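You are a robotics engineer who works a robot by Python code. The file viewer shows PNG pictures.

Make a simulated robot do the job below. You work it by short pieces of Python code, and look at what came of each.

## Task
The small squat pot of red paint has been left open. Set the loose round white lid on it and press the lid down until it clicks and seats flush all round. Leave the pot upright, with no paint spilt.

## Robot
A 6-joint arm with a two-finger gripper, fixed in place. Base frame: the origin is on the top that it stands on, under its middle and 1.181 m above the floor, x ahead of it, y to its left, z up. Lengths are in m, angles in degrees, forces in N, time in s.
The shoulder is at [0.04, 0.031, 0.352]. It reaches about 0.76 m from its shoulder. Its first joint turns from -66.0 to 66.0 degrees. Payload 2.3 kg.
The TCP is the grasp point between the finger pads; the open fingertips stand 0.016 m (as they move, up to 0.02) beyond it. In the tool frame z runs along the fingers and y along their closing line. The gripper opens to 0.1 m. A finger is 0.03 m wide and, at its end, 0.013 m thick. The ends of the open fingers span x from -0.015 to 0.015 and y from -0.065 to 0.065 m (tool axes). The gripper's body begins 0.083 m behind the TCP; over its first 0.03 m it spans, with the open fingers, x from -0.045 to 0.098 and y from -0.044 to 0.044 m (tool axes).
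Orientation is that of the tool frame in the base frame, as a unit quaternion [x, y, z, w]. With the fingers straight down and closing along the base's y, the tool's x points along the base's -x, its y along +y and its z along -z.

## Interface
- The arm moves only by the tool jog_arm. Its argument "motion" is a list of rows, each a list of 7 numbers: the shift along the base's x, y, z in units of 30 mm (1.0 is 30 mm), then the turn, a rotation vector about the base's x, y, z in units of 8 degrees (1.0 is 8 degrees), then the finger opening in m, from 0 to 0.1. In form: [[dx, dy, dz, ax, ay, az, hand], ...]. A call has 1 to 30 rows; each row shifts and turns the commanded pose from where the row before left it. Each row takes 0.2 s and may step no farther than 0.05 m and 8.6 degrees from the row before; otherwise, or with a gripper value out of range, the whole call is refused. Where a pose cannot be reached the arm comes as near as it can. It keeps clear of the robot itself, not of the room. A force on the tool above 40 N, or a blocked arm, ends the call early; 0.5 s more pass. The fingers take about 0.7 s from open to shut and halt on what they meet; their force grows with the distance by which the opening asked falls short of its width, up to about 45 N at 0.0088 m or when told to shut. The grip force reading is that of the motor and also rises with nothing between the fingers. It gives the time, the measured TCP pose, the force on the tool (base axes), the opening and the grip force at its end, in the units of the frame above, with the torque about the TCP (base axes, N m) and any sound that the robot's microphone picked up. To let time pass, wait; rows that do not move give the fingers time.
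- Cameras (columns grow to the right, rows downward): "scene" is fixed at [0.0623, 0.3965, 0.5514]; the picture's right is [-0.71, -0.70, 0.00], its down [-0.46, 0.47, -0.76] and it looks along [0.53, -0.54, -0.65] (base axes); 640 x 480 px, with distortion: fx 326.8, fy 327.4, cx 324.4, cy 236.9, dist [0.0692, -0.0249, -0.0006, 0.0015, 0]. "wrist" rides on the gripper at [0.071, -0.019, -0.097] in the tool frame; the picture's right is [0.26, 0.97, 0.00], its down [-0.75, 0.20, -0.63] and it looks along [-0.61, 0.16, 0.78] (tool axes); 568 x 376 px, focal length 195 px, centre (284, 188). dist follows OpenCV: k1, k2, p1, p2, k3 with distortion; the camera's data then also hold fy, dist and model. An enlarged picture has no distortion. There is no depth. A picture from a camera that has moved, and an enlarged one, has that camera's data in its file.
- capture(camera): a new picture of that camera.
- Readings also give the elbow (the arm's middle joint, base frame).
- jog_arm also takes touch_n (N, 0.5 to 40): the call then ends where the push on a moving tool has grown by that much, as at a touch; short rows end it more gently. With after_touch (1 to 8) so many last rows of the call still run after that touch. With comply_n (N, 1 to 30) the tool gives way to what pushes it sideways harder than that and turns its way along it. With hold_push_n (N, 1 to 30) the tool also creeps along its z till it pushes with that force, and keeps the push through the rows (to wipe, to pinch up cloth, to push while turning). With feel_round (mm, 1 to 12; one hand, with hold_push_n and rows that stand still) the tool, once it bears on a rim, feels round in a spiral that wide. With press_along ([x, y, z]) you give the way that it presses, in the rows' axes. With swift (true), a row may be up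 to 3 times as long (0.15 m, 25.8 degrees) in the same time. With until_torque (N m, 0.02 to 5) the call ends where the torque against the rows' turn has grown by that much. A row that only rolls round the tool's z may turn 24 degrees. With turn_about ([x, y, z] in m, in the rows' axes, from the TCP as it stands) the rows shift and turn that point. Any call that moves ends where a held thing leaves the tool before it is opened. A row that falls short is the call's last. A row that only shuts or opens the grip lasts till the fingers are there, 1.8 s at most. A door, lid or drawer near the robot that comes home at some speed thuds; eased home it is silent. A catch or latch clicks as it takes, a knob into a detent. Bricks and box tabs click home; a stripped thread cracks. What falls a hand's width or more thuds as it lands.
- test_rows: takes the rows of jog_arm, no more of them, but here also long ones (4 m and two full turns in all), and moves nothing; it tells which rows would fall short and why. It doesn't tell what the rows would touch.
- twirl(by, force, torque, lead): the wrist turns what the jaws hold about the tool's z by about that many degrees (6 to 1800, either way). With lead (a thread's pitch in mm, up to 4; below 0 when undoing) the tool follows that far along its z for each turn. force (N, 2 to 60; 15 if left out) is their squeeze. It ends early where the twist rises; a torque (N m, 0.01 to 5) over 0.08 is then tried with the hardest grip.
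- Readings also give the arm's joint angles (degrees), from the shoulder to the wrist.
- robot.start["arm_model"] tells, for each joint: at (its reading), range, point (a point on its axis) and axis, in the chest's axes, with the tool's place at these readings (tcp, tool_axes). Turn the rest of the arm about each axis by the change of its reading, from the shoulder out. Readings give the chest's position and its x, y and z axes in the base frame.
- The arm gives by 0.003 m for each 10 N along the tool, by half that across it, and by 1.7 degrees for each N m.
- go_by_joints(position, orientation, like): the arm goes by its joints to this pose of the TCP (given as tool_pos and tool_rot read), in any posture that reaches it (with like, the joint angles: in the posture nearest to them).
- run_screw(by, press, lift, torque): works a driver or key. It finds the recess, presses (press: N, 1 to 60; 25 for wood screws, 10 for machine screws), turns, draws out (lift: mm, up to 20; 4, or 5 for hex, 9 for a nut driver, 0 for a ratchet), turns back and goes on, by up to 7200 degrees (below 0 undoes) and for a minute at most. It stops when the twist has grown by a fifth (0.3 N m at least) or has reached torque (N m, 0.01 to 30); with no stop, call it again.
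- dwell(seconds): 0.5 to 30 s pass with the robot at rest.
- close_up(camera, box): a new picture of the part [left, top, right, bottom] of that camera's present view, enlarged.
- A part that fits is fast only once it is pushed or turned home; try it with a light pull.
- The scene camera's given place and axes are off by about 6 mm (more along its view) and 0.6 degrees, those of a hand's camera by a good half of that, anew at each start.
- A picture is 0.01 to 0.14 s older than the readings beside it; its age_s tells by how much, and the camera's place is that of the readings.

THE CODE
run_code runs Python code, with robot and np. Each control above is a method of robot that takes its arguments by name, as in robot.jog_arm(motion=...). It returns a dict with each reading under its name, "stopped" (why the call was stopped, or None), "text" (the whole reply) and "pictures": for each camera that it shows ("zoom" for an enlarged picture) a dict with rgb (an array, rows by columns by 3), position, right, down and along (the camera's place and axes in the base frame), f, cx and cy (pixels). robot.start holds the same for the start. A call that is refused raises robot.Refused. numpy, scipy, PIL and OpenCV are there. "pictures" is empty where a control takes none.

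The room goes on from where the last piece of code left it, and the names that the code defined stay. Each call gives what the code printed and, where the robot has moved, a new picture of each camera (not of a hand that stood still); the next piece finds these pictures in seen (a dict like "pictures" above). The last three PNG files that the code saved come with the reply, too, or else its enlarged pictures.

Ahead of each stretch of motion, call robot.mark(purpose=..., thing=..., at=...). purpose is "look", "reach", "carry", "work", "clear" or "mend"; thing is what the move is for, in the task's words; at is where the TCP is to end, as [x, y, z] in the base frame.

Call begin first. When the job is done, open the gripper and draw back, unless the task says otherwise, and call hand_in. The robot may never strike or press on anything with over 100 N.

Request:
begin()

```text
The code runs in /workdir/runs/start0.
t: 0.0
tool_pos: [0.3432, 0.265, 0.2503]
tool_rot: [-0.001, 1.0, 0.0, 0.0]
wrist_force: [0.1, 0.0, 0.0]
torque: [0.03, -0.01, 0.0]
width: 0.0999
grip_force: 0.1
joint angles: [-37.7, 31.2, 0.0, 96.8, 0.0, 51.9, 37.7]
elbow: [0.1805, 0.1385, 0.5928]
chest position: [-0.0007, -0.0002, 0.3519]
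chest axes: [[1.0, 0.0, 0.0], [0.0, 1.0, 0.0], [0.0, 0.0, 1.0]]
at 0 s; pictures: scene, wrist
```

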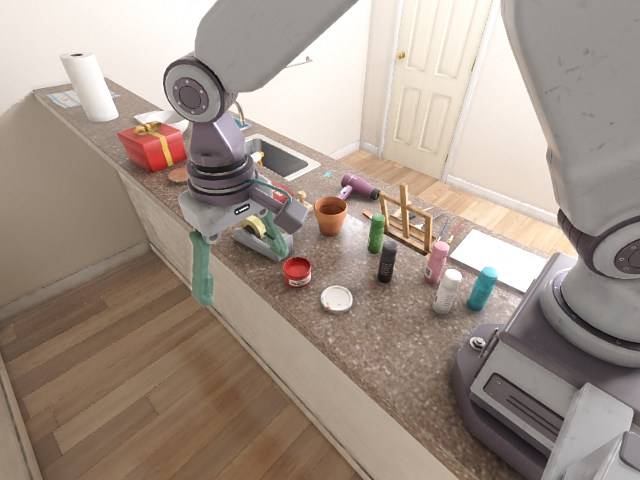

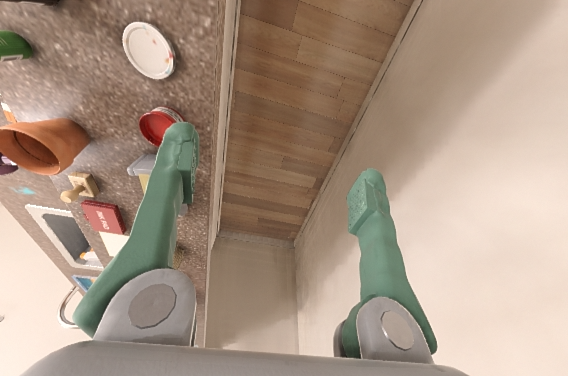

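```python
import numpy as np
from PIL import Image
s=robot.start
print(s.keys())
for k,p in s['pictures'].items():
    print(k,{a:b for a,b in p.items() if a!='rgb'})
print(s['arm_model'])
z1=robot.close_up(camera='scene',box=[265,235,375,325])
print(z1['text'])
z2=robot.close_up(camera='wrist',box=[100,10,220,160])
print(z2['text'])
for z in (z1,z2):
    print({a:b for a,b in z['pictures']['zoom'].items() if a!='rgb'}, z['pictures']['zoom']['rgb'].shape)
```

```text
dict_keys(['stopped', 'text', 't', 'tool_pos', 'tool_rot', 'wrist_force', 'torque', 'width', 'grip_force', 'joint angles', 'elbow', 'chest position', 'chest axes', 'pictures', 'arm_model'])
scene {'position': array([0.0623, 0.3965, 0.5514]), 'right': array([-0.7138, -0.7004,  0.    ]), 'down': array([-0.4567,  0.4654, -0.7582]), 'along': array([ 0.531 , -0.5412, -0.6521]), 'f': 326.8, 'cx': 324.4, 'cy': 236.9, 'fy': 327.4, 'dist': array([ 0.0692, -0.0249, -0.0006,  0.0015,  0.    ]), 'model': 'radial', 'age_s': 0.124}
wrist {'position': array([0.2716, 0.2472, 0.3488]), 'right': array([-0.2584,  0.966 ,  0.0018]), 'down': array([0.7501, 0.1994, 0.6306]), 'along': array([ 0.6088,  0.1643, -0.7762]), 'f': 195.4, 'cx': 284.0, 'cy': 188.0, 'age_s': 0.106}
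{'at': [-37.7, 31.22, 0.0, 96.82, 0.02, 51.91, 37.68], 'range': [[-64.0, 64.0], [-84.0, 118.0], [0.0, 0.0], [2.0, 147.0], [-164.0, 164.0], [-115.0, 115.0], [-172.0, 172.0]], 'point': [[0.0, 0.0, -0.112], [0.0396, 0.0306, 0.0], [0.0761, 0.0588, 0.0762], [0.179, 0.1383, 0.2405], [0.2401, 0.1856, 0.2131], [0.3431, 0.2652, 0.1113], [0.3431, 0.2653, 0.0483]], 'axis': [[0.0, 0.0, -1.0], [-0.6116, 0.7912, 0.0], [0.0, 0.0, 0.0], [-0.6116, 0.7912, 0.0], [0.6232, 0.4817, -0.6162], [-0.6114, 0.7913, 0.0003], [0.0006, 0.0008, -1.0]], 'slides': [False, False, False, False, False, False, False], 'tcp': [0.3432, 0.2654, -0.1017], 'tool_axes': [[-1.0, -0.0002, -0.0006], [-0.0002, 1.0, 0.0008], [0.0006, 0.0008, -1.0]]}
5.36 times; it has an f, cx and cy of its own
2.51 times; it has an f, cx and cy of its own
{'position': array([0.0623, 0.3965, 0.5514]), 'right': array([-0.7138, -0.7004,  0.    ]), 'down': array([-0.4567,  0.4654, -0.7582]), 'along': array([ 0.531 , -0.5412, -0.6521]), 'f': 1753.0, 'cx': 343.7, 'cy': 10.1, 'age_s': 0.124} (480, 640, 3)
{'position': array([0.2716, 0.2472, 0.3488]), 'right': array([-0.2584,  0.966 ,  0.0018]), 'down': array([0.7501, 0.1994, 0.6306]), 'along': array([ 0.6088,  0.1643, -0.7762]), 'f': 489.7, 'cx': 594.8, 'cy': 446.2, 'age_s': 0.106} (376, 568, 3)
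at 0 s; pictures: 002_zoom.png, 003_zoom.png
```

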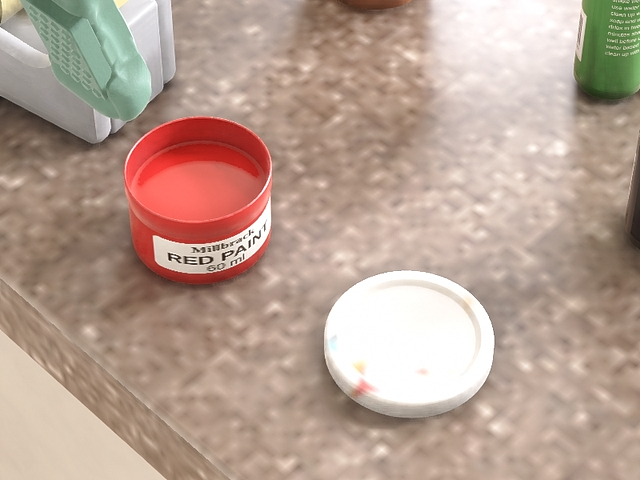

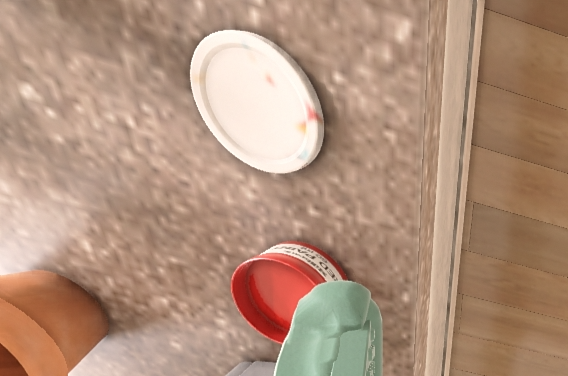

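```python
def cam(p): return {a:b for a,b in p.items() if a!='rgb'}
def ray(p,u,v):
    d=p['along']+p['right']*(u-p['cx'])/p['f']+p['down']*(v-p['cy'])/p.get('fy',p['f'])
    return d/np.linalg.norm(d)
def onz(p,u,v,z):
    d=ray(p,u,v); return p['position']+d*(z-p['position'][2])/d[2]
def proj(p,X):
    X=np.atleast_2d(X)-p['position']
    zz=X@p['along']
    return np.stack([p['cx']+p['f']*(X@p['right'])/zz,p['cy']+p.get('fy',p['f'])*(X@p['down'])/zz],1)
def tri(obs):
    A=np.zeros((3,3));b=np.zeros(3)
    for p,u,v in obs:
        d=ray(p,u,v);M=np.eye(3)-np.outer(d,d);A+=M;b+=M@p['position']
    X=np.linalg.solve(A,b)
    return X,[np.linalg.norm(np.cross(X-p['position'],ray(p,u,v))) for p,u,v in obs]
S1=z1['pictures']['zoom'];W1=z2['pictures']['zoom']
print(tri([(S1,410,338),(W1,256,100)]))
print(tri([(S1,198,169),(W1,283,300)]))
zl=robot.close_up(camera='scene',box=[305,275,371,324])['pictures']['zoom']
zp=robot.close_up(camera='scene',box=[265,247,331,296])['pictures']['zoom']
wl=robot.close_up(camera='wrist',box=[100,15,200,85])['pictures']['zoom']
wp=robot.close_up(camera='wrist',box=[115,95,210,158])['pictures']['zoom']
for n,p in dict(zl=zl,zp=zp,wl=wl,wp=wp).items():
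    print(n,cam(p))
Image.fromarray(np.hstack([zl['rgb'],zp['rgb']])).save('a.png')
Image.fromarray(np.hstack([wl['rgb'],wp['rgb']])).save('b.png')
```

```text
(array([0.33974707, 0.07722772, 0.02516628]), [np.float64(0.0006104547307960112), np.float64(0.0006104547307960869)])
(array([0.43526619, 0.09610769, 0.06145178]), [np.float64(0.0007470141156394838), np.float64(0.0007470141156394498)])
zl {'position': array([0.0623, 0.3965, 0.5514]), 'right': array([-0.7138, -0.7004,  0.    ]), 'down': array([-0.4567,  0.4654, -0.7582]), 'along': array([ 0.531 , -0.5412, -0.6521]), 'f': 3176.5, 'cx': 188.1, 'cy': -365.0, 'age_s': 0.124}
zp {'position': array([0.0623, 0.3965, 0.5514]), 'right': array([-0.7138, -0.7004,  0.    ]), 'down': array([-0.4567,  0.4654, -0.7582]), 'along': array([ 0.531 , -0.5412, -0.6521]), 'f': 3172.6, 'cx': 576.0, 'cy': -94.7, 'age_s': 0.124}
wl {'position': array([0.2716, 0.2472, 0.3488]), 'right': array([-0.2584,  0.966 ,  0.0018]), 'down': array([0.7501, 0.1994, 0.6306]), 'along': array([ 0.6088,  0.1643, -0.7762]), 'f': 1049.5, 'cx': 1003.8, 'cy': 929.3, 'age_s': 0.106}
wp {'position': array([0.2716, 0.2472, 0.3488]), 'right': array([-0.2584,  0.966 ,  0.0018]), 'down': array([0.7501, 0.1994, 0.6306]), 'along': array([ 0.6088,  0.1643, -0.7762]), 'f': 1166.1, 'cx': 1009.1, 'cy': 555.0, 'age_s': 0.106}
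at 0 s; pictures: a.png, b.png
```

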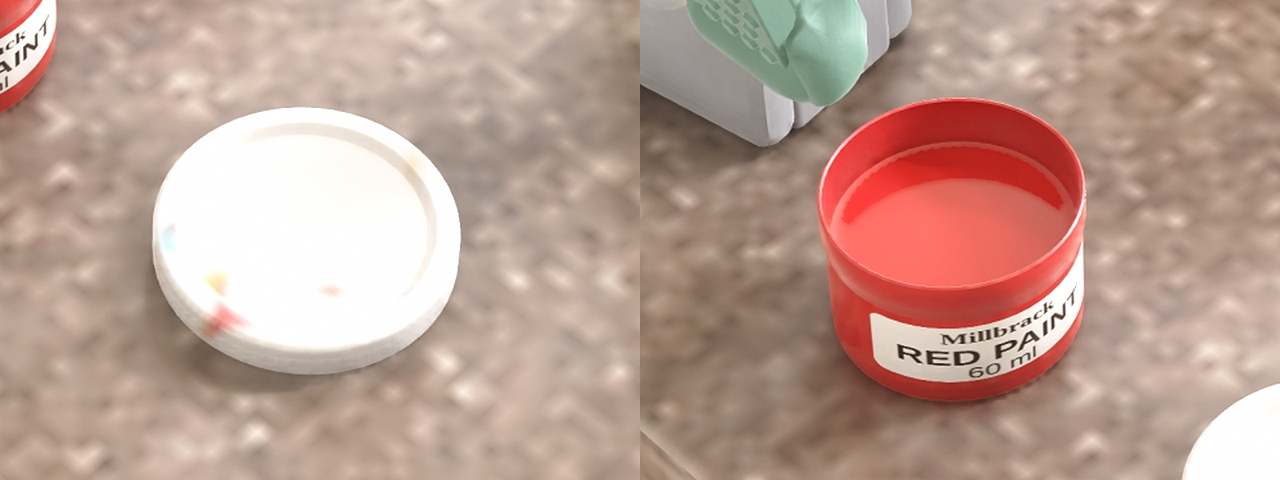

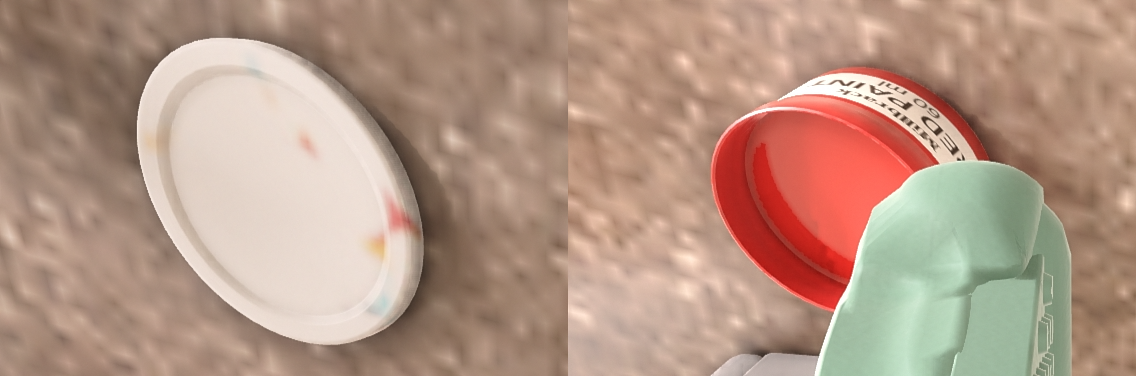

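```python
import cv2
from scipy.optimize import least_squares
def fitcirc(P):
    P=np.array(P)[:,:2]
    A=np.c_[2*P,np.ones(len(P))];b=(P**2).sum(1)
    c=np.linalg.lstsq(A,b,rcond=None)[0];r=np.sqrt(c[2]+c[0]**2+c[1]**2)
    return c[:2],r,np.std(np.linalg.norm(P-c[:2],axis=1))
rim=[(178,197),(312,98),(446,192),(312,289),(215,130),(410,128),(410,258),(215,259)]
for z in (0.035,0.04,0.045,0.05,0.06):
    print('rim',z,fitcirc([onz(zp,u,v,z) for u,v in rim]))
base=[(194,335),(220,372),(260,393),(312,401),(370,392),(415,364),(440,325)]
for z in (0,0.003,0.01):
    print('base',z,fitcirc([onz(zp,u,v,z) for u,v in base]))
lt=[(153,232),(303,107),(460,228),(200,142),(410,140)]
lb=[(165,298),(225,355),(305,374),(390,354),(445,300)]
for z in (0.006,0.008,0.01,0.012): print('lidtop',z,fitcirc([onz(zl,u,v,z) for u,v in lt]))
print('lidbot',fitcirc([onz(zl,u,v,0) for u,v in lb]))
wlt=[(137,115),(160,58),(215,38),(160,210),(230,298),(325,345)]
for z in (0.006,0.008,0.01,0.012): print('w lidtop',z,fitcirc([onz(wl,u,v,z) for u,v in wlt]))
wr=[(143,170),(160,125),(205,107),(270,117),(330,150),(165,230),(215,283),(262,308)]
for z in (0.035,0.04,0.045): print('w rim',z,fitcirc([onz(wp,u,v,z) for u,v in wr]))
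SC=s['pictures']['scene']
def und(u,v):
    K=np.array([[SC['f'],0,SC['cx']],[0,SC['fy'],SC['cy']],[0,0,1]])
    q=cv2.undistortPoints(np.array([[[u,v]]],float),K,SC['dist'],P=K)[0,0];return q
for n,(u,v) in dict(black=(385,278),green=(374,249),pink=(432,279),white=(442,309),teal=(475,305),terra=(330,230),tape=(280,260),tape2=(293,250)).items():
    print(n,onz(SC,*und(u,v),0).round(3))
zz=robot.close_up(camera='scene',box=[160,150,520,400])
```

```text
rim 0.035 (array([0.45604359, 0.08019504]), np.float64(0.030038515763786872), np.float64(0.0005635995940874316))
rim 0.04 (array([0.4522312 , 0.08325763]), np.float64(0.02974767033617285), np.float64(0.0005581425879479487))
rim 0.045 (array([0.44841882, 0.08632023]), np.float64(0.02945682490856345), np.float64(0.0005526855818084397))
rim 0.05 (array([0.44460643, 0.08938283]), np.float64(0.02916597948094893), np.float64(0.0005472285756689359))
rim 0.06 (array([0.43698165, 0.09550802]), np.float64(0.02858428862572616), np.float64(0.0005363145633899455))
base 0 (array([0.45450742, 0.08238552]), np.float64(0.0294631319691919), np.float64(0.00018918689186936532))
base 0.003 (array([0.45237354, 0.08409453]), np.float64(0.02930283201288732), np.float64(0.0001881575834261344))
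base 0.01 (array([0.44739449, 0.0880822 ]), np.float64(0.02892879878149913), np.float64(0.00018575586372522002))
lidtop 0.006 (array([0.35079945, 0.06558458]), np.float64(0.03321175041512812), np.float64(0.00026234014672463294))
lidtop 0.008 (array([0.34974151, 0.06679805]), np.float64(0.033089961818078495), np.float64(0.0002613781366522976))
lidtop 0.01 (array([0.34868357, 0.06801153]), np.float64(0.032968173221031634), np.float64(0.00026041612657996756))
lidtop 0.012 (array([0.34762564, 0.06922501]), np.float64(0.032846384623984294), np.float64(0.0002594541165076373))
lidbot (array([0.35008048, 0.06734632]), np.float64(0.03285770389311136), np.float64(5.465435657800435e-05))
w lidtop 0.006 (array([0.34656263, 0.06700631]), np.float64(0.03399426952243331), np.float64(0.000526444123739672))
w lidtop 0.008 (array([0.34612527, 0.06805762]), np.float64(0.033795936561393534), np.float64(0.0005233726877785319))
w lidtop 0.01 (array([0.34568792, 0.06910892]), np.float64(0.033597603600353826), np.float64(0.000520301251817392))
w lidtop 0.012 (array([0.34525056, 0.07016023]), np.float64(0.03339927063930946), np.float64(0.0005172298158562405))
w rim 0.035 (array([0.45316339, 0.08072988]), np.float64(0.030651748946373514), np.float64(0.0003918028194252909))
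w rim 0.04 (array([0.45027041, 0.08338237]), np.float64(0.03016335269165231), np.float64(0.0003855599446734874))
w rim 0.045 (array([0.44737743, 0.08603485]), np.float64(0.029674956436930477), np.float64(0.0003793170699216257))
black [ 0.315 -0.056  0.   ]
green [ 0.392 -0.114  0.   ]
pink [ 0.239 -0.127  0.   ]
white [ 0.182 -0.068  0.   ]
teal [ 0.14  -0.125  0.   ]
terra [ 0.52  -0.092  0.   ]
tape [0.528 0.073 0.   ]
tape2 [0.532 0.029 0.   ]
at 0 s; pictures: 008_zoom.png
```

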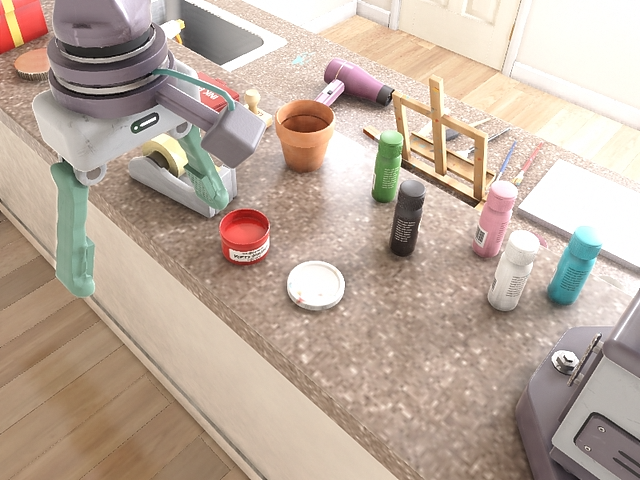

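```python
from scipy.spatial.transform import Rotation as R
last=s
cmd=np.array(s['tool_pos'],float)
def show(r):
    print({k:r[k] for k in ('stopped','t','tool_pos','tool_rot','wrist_force','torque','width','grip_force') if k in r})
    ex=[l for l in r['text'].splitlines() if not l.startswith(('t:','tool_','wrist_force','torque','width','grip_force','joint','elbow','chest'))]
    print(ex)
def rows_to(d,w0,w1,n,rot=(0,0,0)):
    t=np.linspace(0,1,n+1);e=t*t*(3-2*t) if n>2 else t
    de=np.diff(e)
    return [list(np.array(d)*k/0.03)+list(np.array(rot)*k/8)+[float(w0+(w1-w0)*ee)] for k,ee in zip(de,e[1:])]
tgt=np.array([0.347,0.068,0.085])
robot.mark(purpose='reach',thing='white lid',at=[0.347,0.068,0.02])
rows=rows_to(tgt-cmd,0.1,0.088,10)
print(robot.test_rows(motion=rows)['text'])
r=robot.jog_arm(motion=rows);show(r);cmd=tgt.copy()
```

```text
every row is in reach
{'stopped': None, 't': 2.5, 'tool_pos': [0.3477, 0.0674, 0.0852], 'tool_rot': [0.0, 1.0, 0.003, 0.0], 'wrist_force': [1.0, -0.1, -0.3], 'torque': [0.02, 0.0, 0.03], 'width': 0.0873, 'grip_force': 0.0}
[]
at 2 s; pictures: scene, wrist
```

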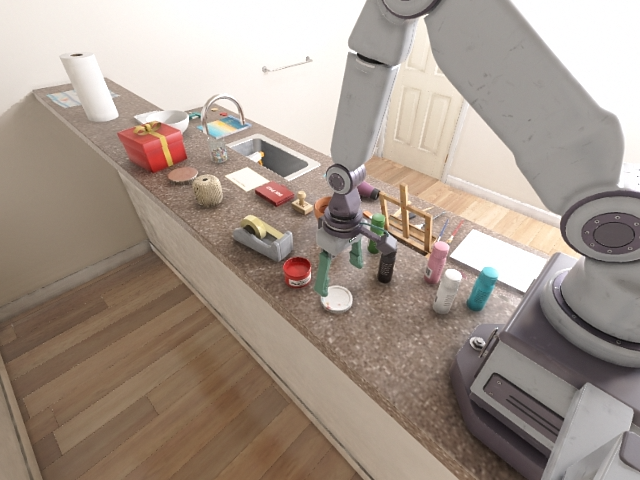

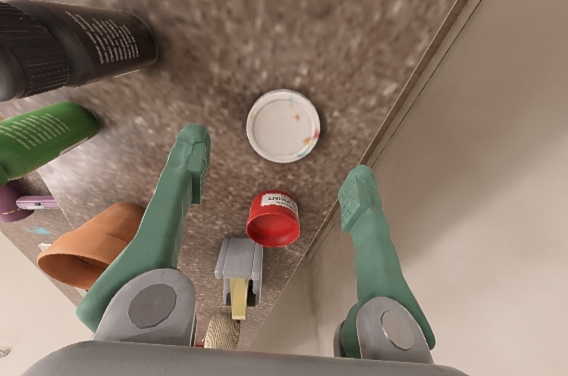

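```python
r1=r
wl2=robot.close_up(camera='wrist',box=[218,82,350,170])['pictures']['zoom']
wp2=robot.close_up(camera='wrist',box=[220,184,326,254])['pictures']['zoom']
wf2=robot.close_up(camera='wrist',box=[150,90,410,262])['pictures']['zoom']
sf2=robot.close_up(camera='scene',box=[280,230,400,320])['pictures']['zoom']
print(cam(wl2));print(cam(wp2))
def up(p,k=2): return cv2.resize(p['rgb'],None,fx=k,fy=k,interpolation=cv2.INTER_CUBIC)
Image.fromarray(up(wl2)).save('a.png');Image.fromarray(up(wp2)).save('b.png');Image.fromarray(up(sf2)).save('c.png')
```

```text
{'position': array([0.2774, 0.049 , 0.1826]), 'right': array([-0.2571,  0.9663,  0.0062]), 'down': array([0.7494, 0.1953, 0.6326]), 'along': array([ 0.6102,  0.1673, -0.7744]), 'f': 834.8, 'cx': 284.0, 'cy': 452.9, 'age_s': 0.108}
{'position': array([0.2774, 0.049 , 0.1826]), 'right': array([-0.2571,  0.9663,  0.0062]), 'down': array([0.7494, 0.1953, 0.6326]), 'along': array([ 0.6102,  0.1673, -0.7744]), 'f': 1046.9, 'cx': 342.9, 'cy': 21.9, 'age_s': 0.108}
at 2 s; pictures: a.png, b.png, c.png
```

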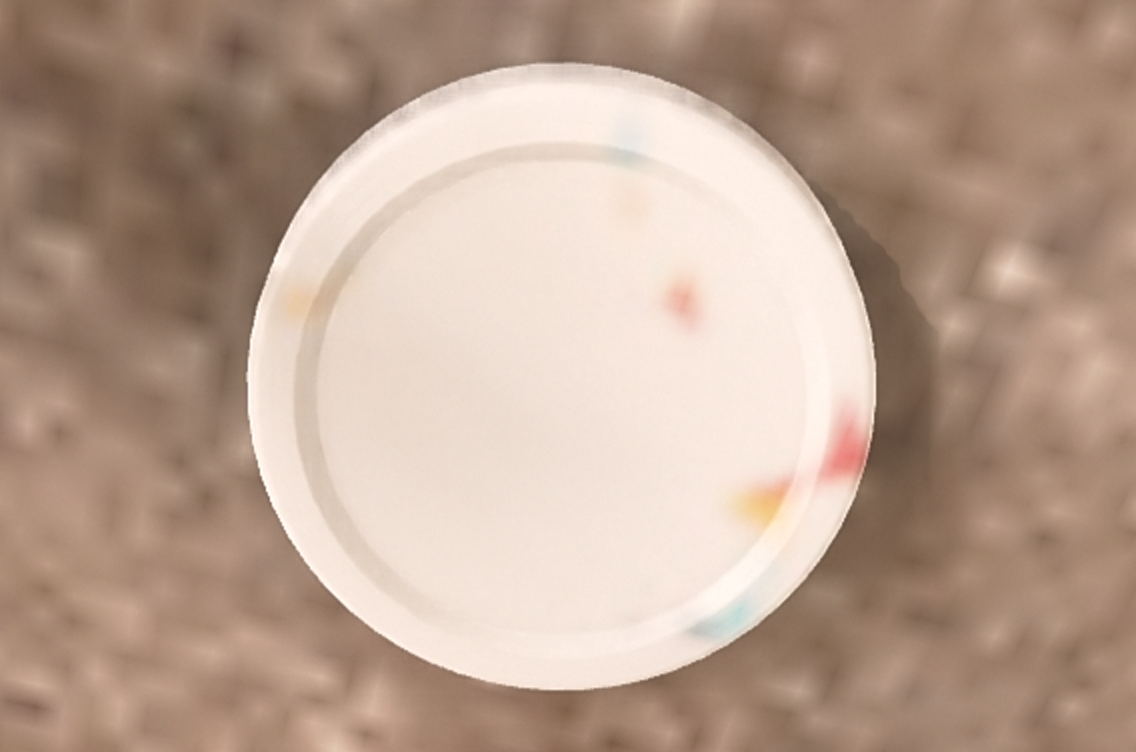

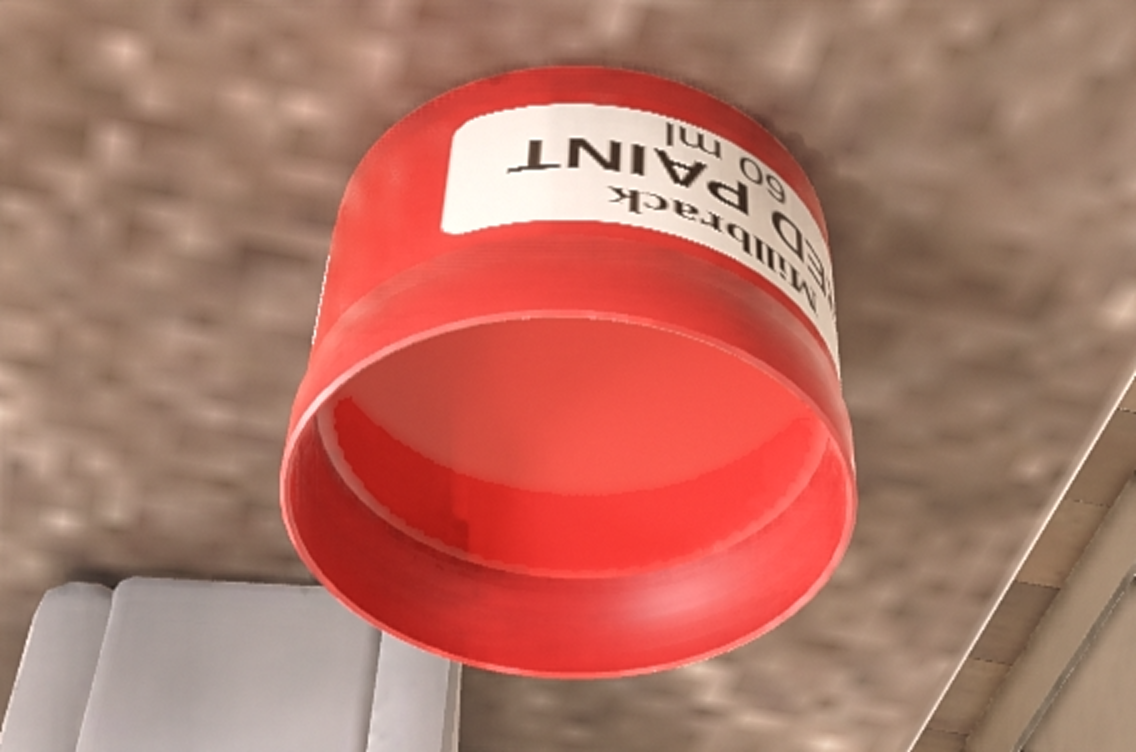

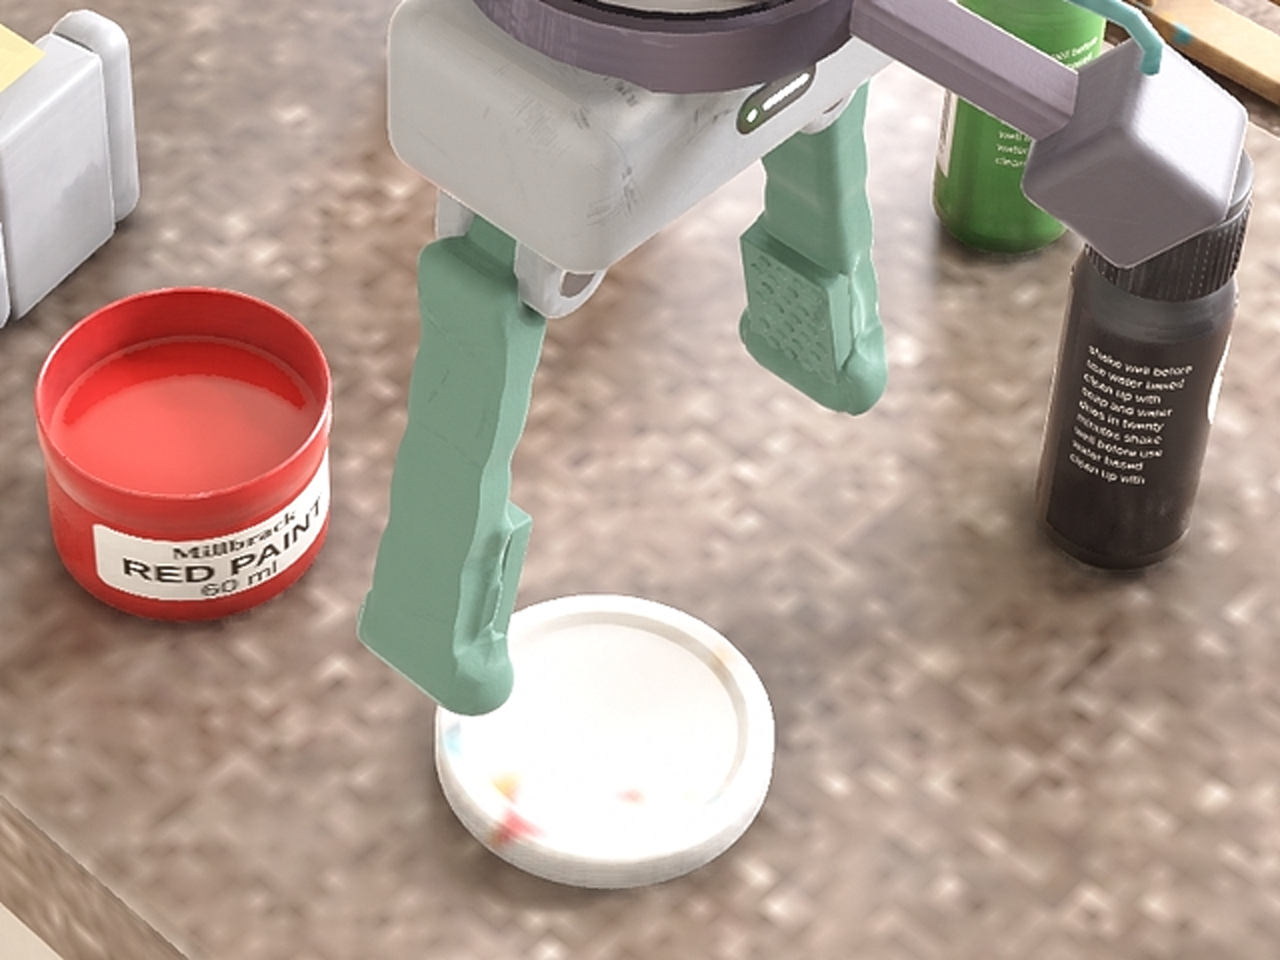

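```python
from scipy.ndimage import map_coordinates, gaussian_filter
def circ(c,r,z,th): return np.c_[c[0]+r*np.cos(th),c[1]+r*np.sin(th),np.full(len(th),z)]
def edgepts(p,c,r,z,th,chan,sign,half=8,sig=1.0):
    im=gaussian_filter(chan(p['rgb'].astype(float)),sig)
    uv=proj(p,circ(c,r,z,th));uv2=proj(p,circ(c,r,z,th+1e-3));t=uv2-uv;t/=np.linalg.norm(t,axis=1)[:,None]
    n=np.c_[t[:,1],-t[:,0]];cc=proj(p,[c[0],c[1],z])[0]
    n*=np.sign(((uv-cc)*n).sum(1))[:,None]
    ss=np.arange(-half,half+.01,.25);out=[]
    for q,nn in zip(uv,n):
        P=q+ss[:,None]*nn
        v=map_coordinates(im,[P[:,1]-.5,P[:,0]-.5],order=1,mode='nearest');g=np.gradient(v)*sign
        out.append(P[np.argmax(g)])
    return np.array(out)
white=lambda a:a.sum(2)/3
red=lambda a:(a[...,0]-a[...,1])/(a[...,0]+a[...,1]+1)*255
def draw(p,sets,k=2):
    im=up(p,k).copy()
    for P,col in sets:
        for u,v in P: cv2.circle(im,(int(round(u*k-.5)),int(round(v*k-.5))),2,col,-1)
    return im
rim2=np.array([(279,490),(857,505),(570,311),(590,679),(400,345),(750,355),(380,628),(780,625)])/2
for z in (0.036,0.038,0.04,0.042): print(z,fitcirc([onz(wp2,u,v,z) for u,v in rim2]))
b2=np.array([(590,66),(350,180),(430,102),(510,72),(700,88),(780,140),(812,190)])/2
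print(fitcirc([onz(wp2,u,v,0.001) for u,v in b2]))
l2=np.array([(247,380),(876,380),(562,690),(340,600),(785,600)])/2
for z in (0.006,0.008,0.01): print(z,fitcirc([onz(wl2,u,v,z) for u,v in l2]))
l2b=np.array([(562,63),(340,155),(785,155),(440,88),(680,86)])/2
print(fitcirc([onz(wl2,u,v,0) for u,v in l2b]))
l2i=np.array([(294,400),(562,142),(831,400),(562,655)])/2
for z in (0.006,0.008,0.01): print(z,fitcirc([onz(wl2,u,v,z) for u,v in l2i]))
print(tri([(wl2,681/2,300/2),(wl,307,142)]),tri([(wl2,681/2,300/2),(zl,331,291)]))
```

```text
0.036 (array([0.46054645, 0.08551075]), np.float64(0.03175630967447349), np.float64(0.00016445026747872435))
0.038 (array([0.45804787, 0.08501265]), np.float64(0.03132307216186658), np.float64(0.00016220674404790445))
0.04 (array([0.45554928, 0.08451455]), np.float64(0.03088983464925511), np.float64(0.00015996322061709406))
0.042 (array([0.45305069, 0.08401645]), np.float64(0.030456597136639427), np.float64(0.00015771969718626967))
(array([0.45521919, 0.08447426]), np.float64(0.029523487596844922), np.float64(0.0001337559864742481))
0.006 (array([0.35005617, 0.06880905]), np.float64(0.03448118029317402), np.float64(6.560439459931827e-05))
0.008 (array([0.34923334, 0.06858471]), np.float64(0.03409067995010188), np.float64(6.486142297305678e-05))
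0.01 (array([0.34841051, 0.06836037]), np.float64(0.03370017960703218), np.float64(6.411845134678612e-05))
(array([0.34991186, 0.06884709]), np.float64(0.03478919449597653), np.float64(1.4572526336436233e-05))
0.006 (array([0.35027076, 0.06892044]), np.float64(0.029429453788765388), np.float64(9.726953830568771e-05))
0.008 (array([0.3494455 , 0.06869484]), np.float64(0.029096164391385015), np.float64(9.616795803040539e-05))
0.01 (array([0.34862023, 0.06846924]), np.float64(0.02876287499399932), np.float64(9.50663777551564e-05))
(array([0.33158887, 0.07701781, 0.00989354]), [np.float64(0.0010092959539069405), np.float64(0.001009295953906842)]) (array([0.33313298, 0.07703008, 0.00934279]), [np.float64(0.00032427853257622016), np.float64(0.0003242785325761496)])
at 2 s; pictures: none, as the robot has not moved
```

```python
def azim(p,c): 
    d=p['position'][:2]-np.array(c);return np.arctan2(d[1],d[0])
obs=[] # (pic, camtype, toolR, circle name, pts)
TH=np.linspace(0,2*np.pi,72,endpoint=False)
Rt0=R.from_quat(s['tool_rot']);Rt1=R.from_quat(r1['tool_rot'])
def arc(a,b,n=25): return np.linspace(np.radians(a),np.radians(b),n)
ims=[]
def add(p,ct,Rt,name,c,r,z,th,chan,sign,half=7):
    P=edgepts(p,c,r,z,th,chan,sign,half)
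    obs.append((p,ct,Rt,name,P));return P
# lid top outer edge (far side) and lower edge (near side)
for p,ct,Rt,c,rr in ((zl,'s',None,(0.3497,0.0668),0.033),(wl,'w',Rt0,(0.3461,0.068),0.0338),(wl2,'w',Rt1,(0.3492,0.0686),0.0341)):
    a=azim(p,c)
    A=add(p,ct,Rt,'lt',c,rr,0.008,a+arc(105,255),white,-1)
    B=add(p,ct,Rt,'lb',c,rr,0.0,a+arc(-70,70),white,-1)
    ims.append(draw(p,[(A,(0,0,255)),(B,(0,200,0))],1))
ims2=[]
for p,ct,Rt,c,rr,a1,a2 in ((zp,'s',None,(0.4522,0.0833),0.0297,(100,260),(-60,60)),(wp,'w',Rt0,(0.4503,0.0834),0.0302,(100,205),(0,60)),(wp2,'w',Rt1,(0.4555,0.0845),0.0309,(95,265),(-60,60))):
    a=azim(p,c)
    A=add(p,ct,Rt,'pr',c,rr,0.04,a+arc(*a1),red,-1)
    B=add(p,ct,Rt,'pb',c,rr-0.001,0.001,a+arc(*a2),red,-1,10)
    ims2.append(draw(p,[(A,(0,0,255)),(B,(0,200,0))],1))
def hs(l):
    h=max(i.shape[0] for i in l);return np.hstack([np.pad(i,((0,h-i.shape[0]),(0,0),(0,0))) for i in l])
Image.fromarray(np.vstack([hs(ims),hs(ims2)])).save('a.png')
def corr(p,ct,Rt,x):
    q=dict(p)
    if ct=='s': dt=x[0:3];dR=R.from_rotvec(x[3:6])
    else: dt=Rt.apply(x[6:9]);dR=R.from_rotvec(Rt.apply(x[9:12]))
    q['position']=p['position']+dt
    for k in ('right','down','along'): q[k]=dR.apply(p[k])
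    return q
def onzN(p,P,z):
    d=p['along']+np.outer((P[:,0]-p['cx'])/p['f'],p['right'])+np.outer((P[:,1]-p['cy'])/p['f'],p['down'])
    return p['position']+d*((z-p['position'][2])/d[:,2])[:,None]
def res(x):
    lx,ly,lr,lz,lrb,px,py,pr,pz,prb=x[12:22]
    C=dict(lt=(lx,ly,lr,lz),lb=(lx,ly,lrb,0.0003),pr=(px,py,pr,pz),pb=(px,py,prb,0.001))
    out=[x[0:3]/0.004,x[3:6]/0.007,x[6:9]/0.0025,x[9:12]/0.004]
    for p,ct,Rt,n,P in obs:
        q=corr(p,ct,Rt,x);c=C[n];X=onzN(q,P,c[3])
        e=np.hypot(X[:,0]-c[0],X[:,1]-c[1])-c[2]
        out.append(e/(0.0015 if ct=='s' or p['position'][2]>0.3 else 0.0007))
    return np.concatenate(out)
x0=np.r_[np.zeros(12),0.348,0.068,0.033,0.008,0.033,0.452,0.083,0.03,0.04,0.029]
so=least_squares(res,x0,x_scale=0.001,loss='soft_l1');X=so.x
np.set_printoptions(suppress=True,precision=4)
print(X[:6],X[6:12],X[12:17],X[17:],so.cost)
print(np.sqrt(np.diag(np.linalg.inv(so.jac.T@so.jac))))
```

```text
[-0.0012  0.0007  0.0004  0.0001  0.001  -0.0008] [-0.0005 -0.0003  0.0047  0.0048 -0.0007 -0.0058] [0.348  0.0674 0.0332 0.0076 0.0334] [0.4509 0.0833 0.0286 0.0398 0.0286] 8.459891530937046
[0.0032 0.0032 0.0031 0.0048 0.0045 0.0046 0.0023 0.0023 0.0008 0.0017
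 0.0034 0.0033 0.0025 0.0024 0.0005 0.0011 0.0003 0.0026 0.0024 0.0004
 0.0007 0.0005]
at 2 s; pictures: a.png
```

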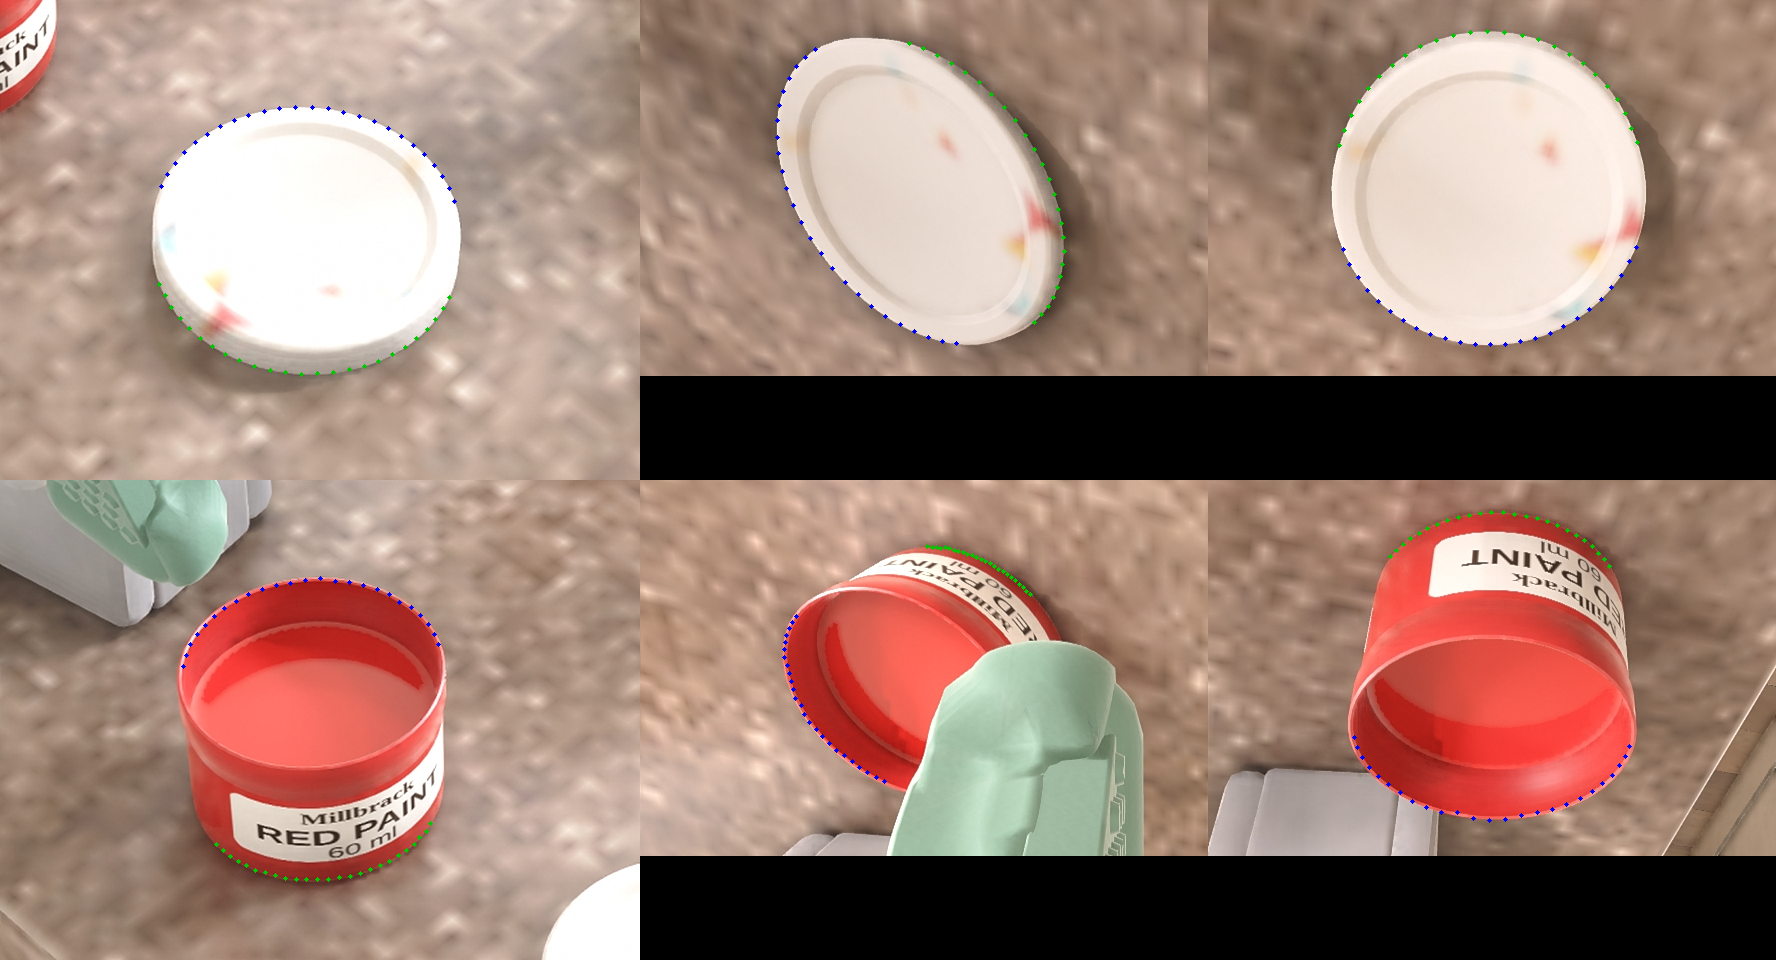

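```python
obs=[o for o in obs if o[3]!='pr']
obs.append((wp2,'w',Rt1,'pr',np.repeat(rim2,4,0)))
obs.append((zp,'s',None,'pr',np.repeat(np.array([(178,197),(312,97),(446,192),(312,289)],float),6,0)))
obs.append((wp,'w',Rt0,'pr',np.repeat(np.array(wr,float),2,0)))
so=least_squares(res,x0,x_scale=0.001,loss='soft_l1');X=so.x
print(X[:6],X[6:12],X[12:17],X[17:],so.cost)
def toolpts(r,pts): return np.array(r['tool_pos'])+R.from_quat(r['tool_rot']).apply(pts)
w=r1['width']/2
pts=[(sx*0.015,sy*(w+t),z) for sx in(-1,1) for sy in(-1,1) for t in (0,0.013) for z in (0.017,)]
pc=[(0,-w,0),(0,w,0),(0,-w,0.017),(0,w,0.017)]
q=corr(wf2,'w',Rt1,X)
Image.fromarray(draw(wf2,[(proj(q,toolpts(r1,pts)),(0,0,255)),(proj(q,toolpts(r1,pc)),(255,0,0))],3)).save('a.png')
q=corr(sf2,'s',None,X)
Image.fromarray(draw(sf2,[(proj(q,toolpts(r1,pts)),(0,0,255)),(proj(q,toolpts(r1,pc)),(255,0,0))],2)).save('b.png')
```

```text
[-0.0009  0.0003 -0.0003 -0.0011  0.0019  0.0003] [-0.0003 -0.0002  0.005   0.0063 -0.0014 -0.0044] [0.3478 0.067  0.0331 0.0079 0.0333] [0.4507 0.0831 0.03   0.0392 0.0285] 6.369518388233617
at 2 s; pictures: a.png, b.png
```

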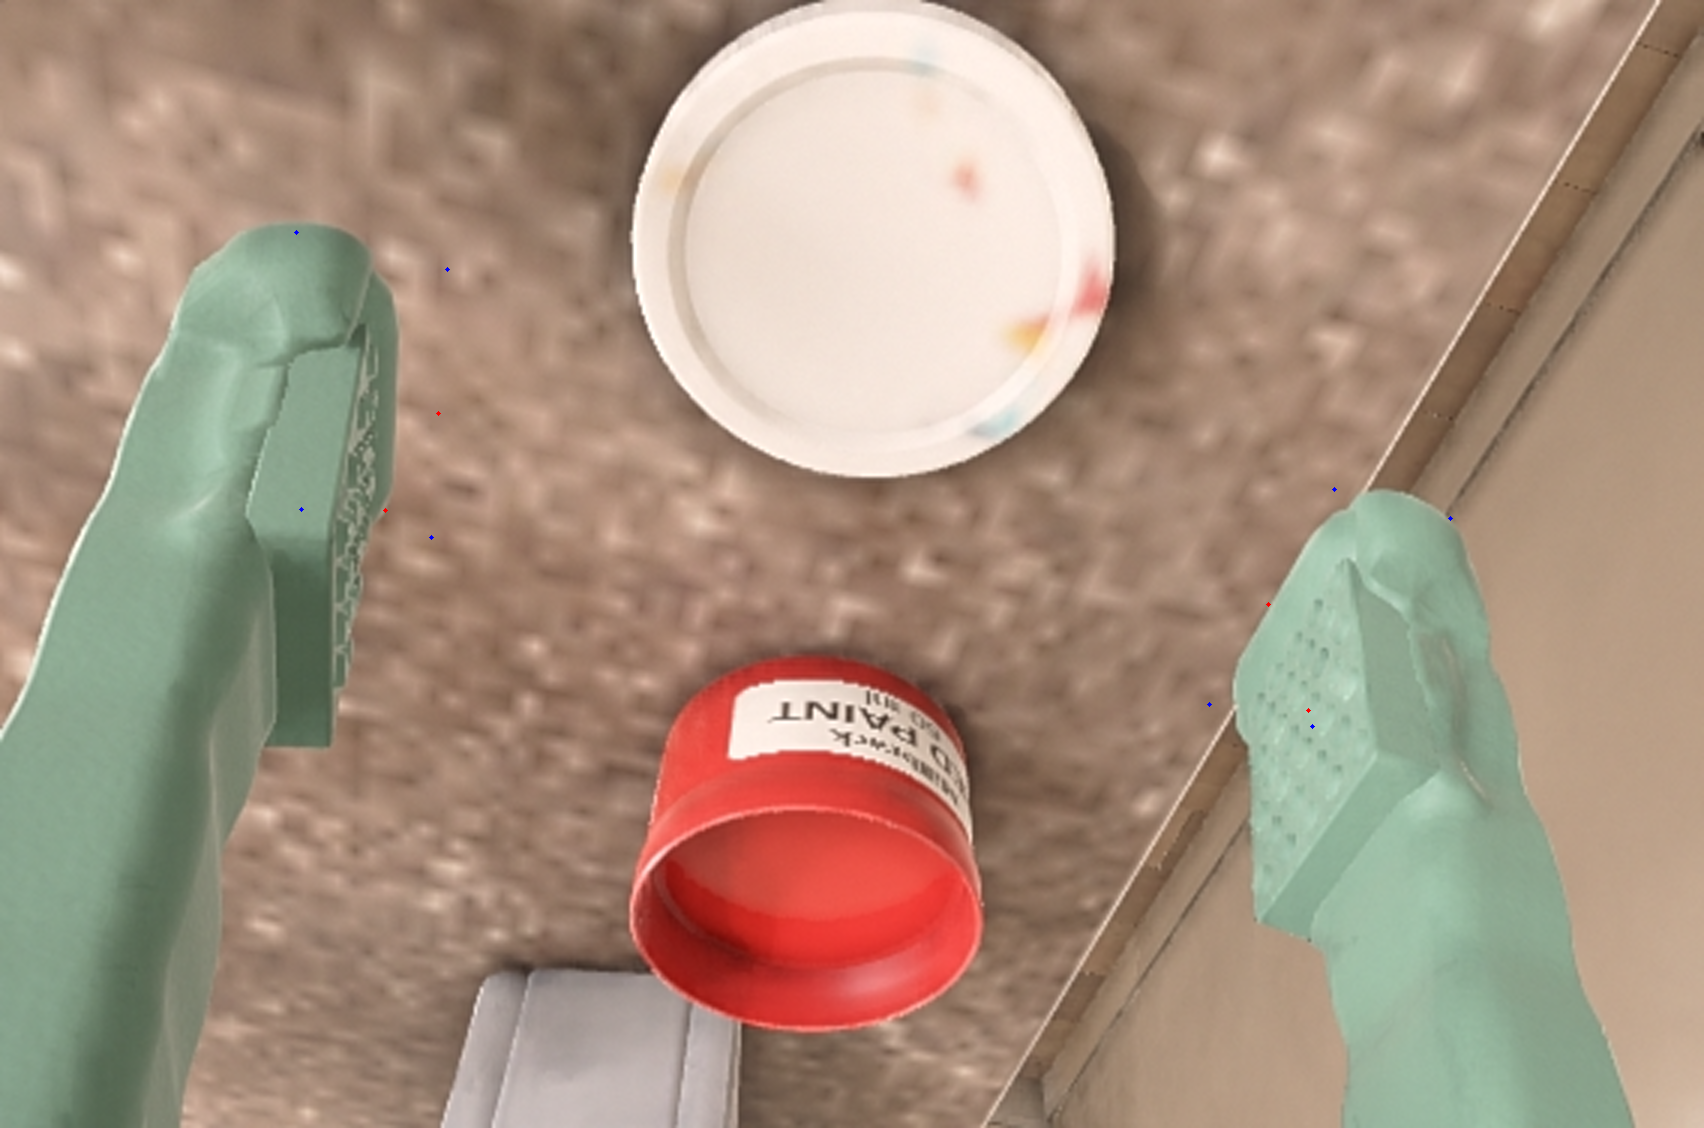

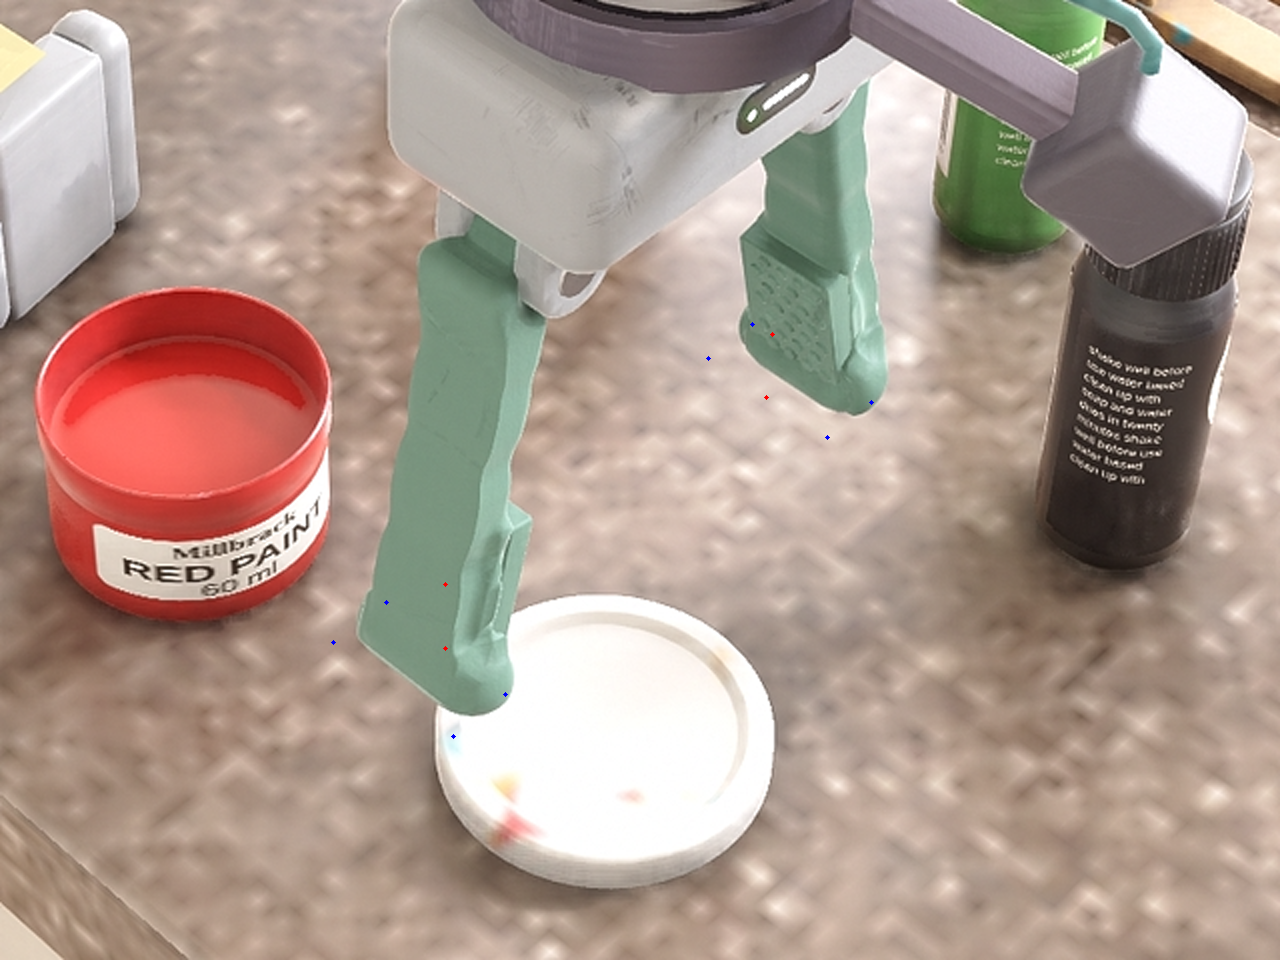

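```python
def intool(q,r):
    Ri=R.from_quat(r['tool_rot']).inv();o=dict(q)
    o['position']=Ri.apply(q['position']-np.array(r['tool_pos']))
    for k in ('right','down','along'): o[k]=Ri.apply(q[k])
    return o
def mirror(o):
    m=dict(o)
    for k in ('position','right','down','along'): m[k]=o[k]*np.array([1,-1,1])
    return m
for Xc in (X,np.zeros(22)):
    o=intool(corr(wf2,'w',Rt1,Xc),r1);m=mirror(o);so_=intool(corr(sf2,'s',None,Xc),r1)
    print('cam',o['position'])
    for n,a,b,c in (('distal near',(365,325),(1350,560),(835,377)),('prox near',(333,540),(1379,750),(829,291)),('prox far',(331,746),(1259,919),(741,237)),('tip',(310,223),(1385,490),None)):
        print(n,tri([(o,a[0]/3,a[1]/3),(m,b[0]/3,b[1]/3)]), tri([(o,a[0]/3,a[1]/3),(so_,c[0]/2,c[1]/2)]) if c else '')
```

```text
cam [ 0.07   -0.018  -0.0925]
distal near (array([ 0.005 , -0.052 ,  0.0215]), [np.float64(2.5250564300142984e-05), np.float64(2.5250564300145817e-05)]) (array([ 0.0134, -0.0473,  0.0053]), [np.float64(0.000714686897298036), np.float64(0.0007146868972980026)])
prox near (array([ 0.0058, -0.044 , -0.0118]), [np.float64(0.0005051722786963024), np.float64(0.0005051722786963101)]) (array([ 0.0144, -0.0404, -0.0233]), [np.float64(3.8839728460329105e-05), np.float64(3.883972846033374e-05)])
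prox far (array([-0.0183, -0.0446, -0.011 ]), [np.float64(2.84399918247985e-05), np.float64(2.8439991824786912e-05)]) (array([-0.0073, -0.0413, -0.0214]), [np.float64(0.00019641464553414047), np.float64(0.00019641464553412925)])
tip (array([ 0.0033, -0.0645,  0.0434]), [np.float64(9.131552056773633e-05), np.float64(9.131552056773902e-05)]) 
cam [ 0.0703 -0.0178 -0.0975]
distal near (array([ 0.0079, -0.0501,  0.0121]), [np.float64(0.00032075826588366755), np.float64(0.00032075826588366674)]) (array([ 0.0108, -0.0484,  0.0064]), [np.float64(0.000654374163870663), np.float64(0.0006543741638707045)])
prox near (array([ 0.0077, -0.043 , -0.0188]), [np.float64(0.0001781209928465006), np.float64(0.00017812099284649744)]) (array([ 0.0117, -0.0414, -0.0231]), [np.float64(0.0006513144185674878), np.float64(0.000651314418567457)])
prox far (array([-0.0163, -0.0437, -0.0176]), [np.float64(0.0003029765957105453), np.float64(0.00030297659571054886)]) (array([-0.0094, -0.0415, -0.0226]), [np.float64(0.0007195692047107359), np.float64(0.0007195692047107663)])
tip (array([ 0.0068, -0.0616,  0.0321]), [np.float64(0.00032367655115395186), np.float64(0.00032367655115394904)])
at 2 s; pictures: none, as the robot has not moved
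```

```python
robot.mark(purpose='reach',thing='white lid',at=[0.348,0.067,0.021])
tgt=np.array([0.3474,0.0675,0.0208])
rows=rows_to(tgt-cmd,0.088,0.078,8)
r=robot.jog_arm(motion=rows);show(r);cmd=tgt.copy();r2=r
wf3=robot.close_up(camera='wrist',box=[150,80,410,252])['pictures']['zoom']
sf3=robot.close_up(camera='scene',box=[285,255,391,335])['pictures']['zoom']
Image.fromarray(up(wf3)).save('a.png');Image.fromarray(up(sf3)).save('b.png')
```

```text
{'stopped': None, 't': 4.5, 'tool_pos': [0.3482, 0.0662, 0.0179], 'tool_rot': [0.0, 1.0, 0.002, 0.0], 'wrist_force': [0.8, 1.2, 0.5], 'torque': [-0.05, 0.02, -0.01], 'width': 0.0776, 'grip_force': 0.1}
[]
at 5 s; pictures: scene, wrist, a.png, b.png
```

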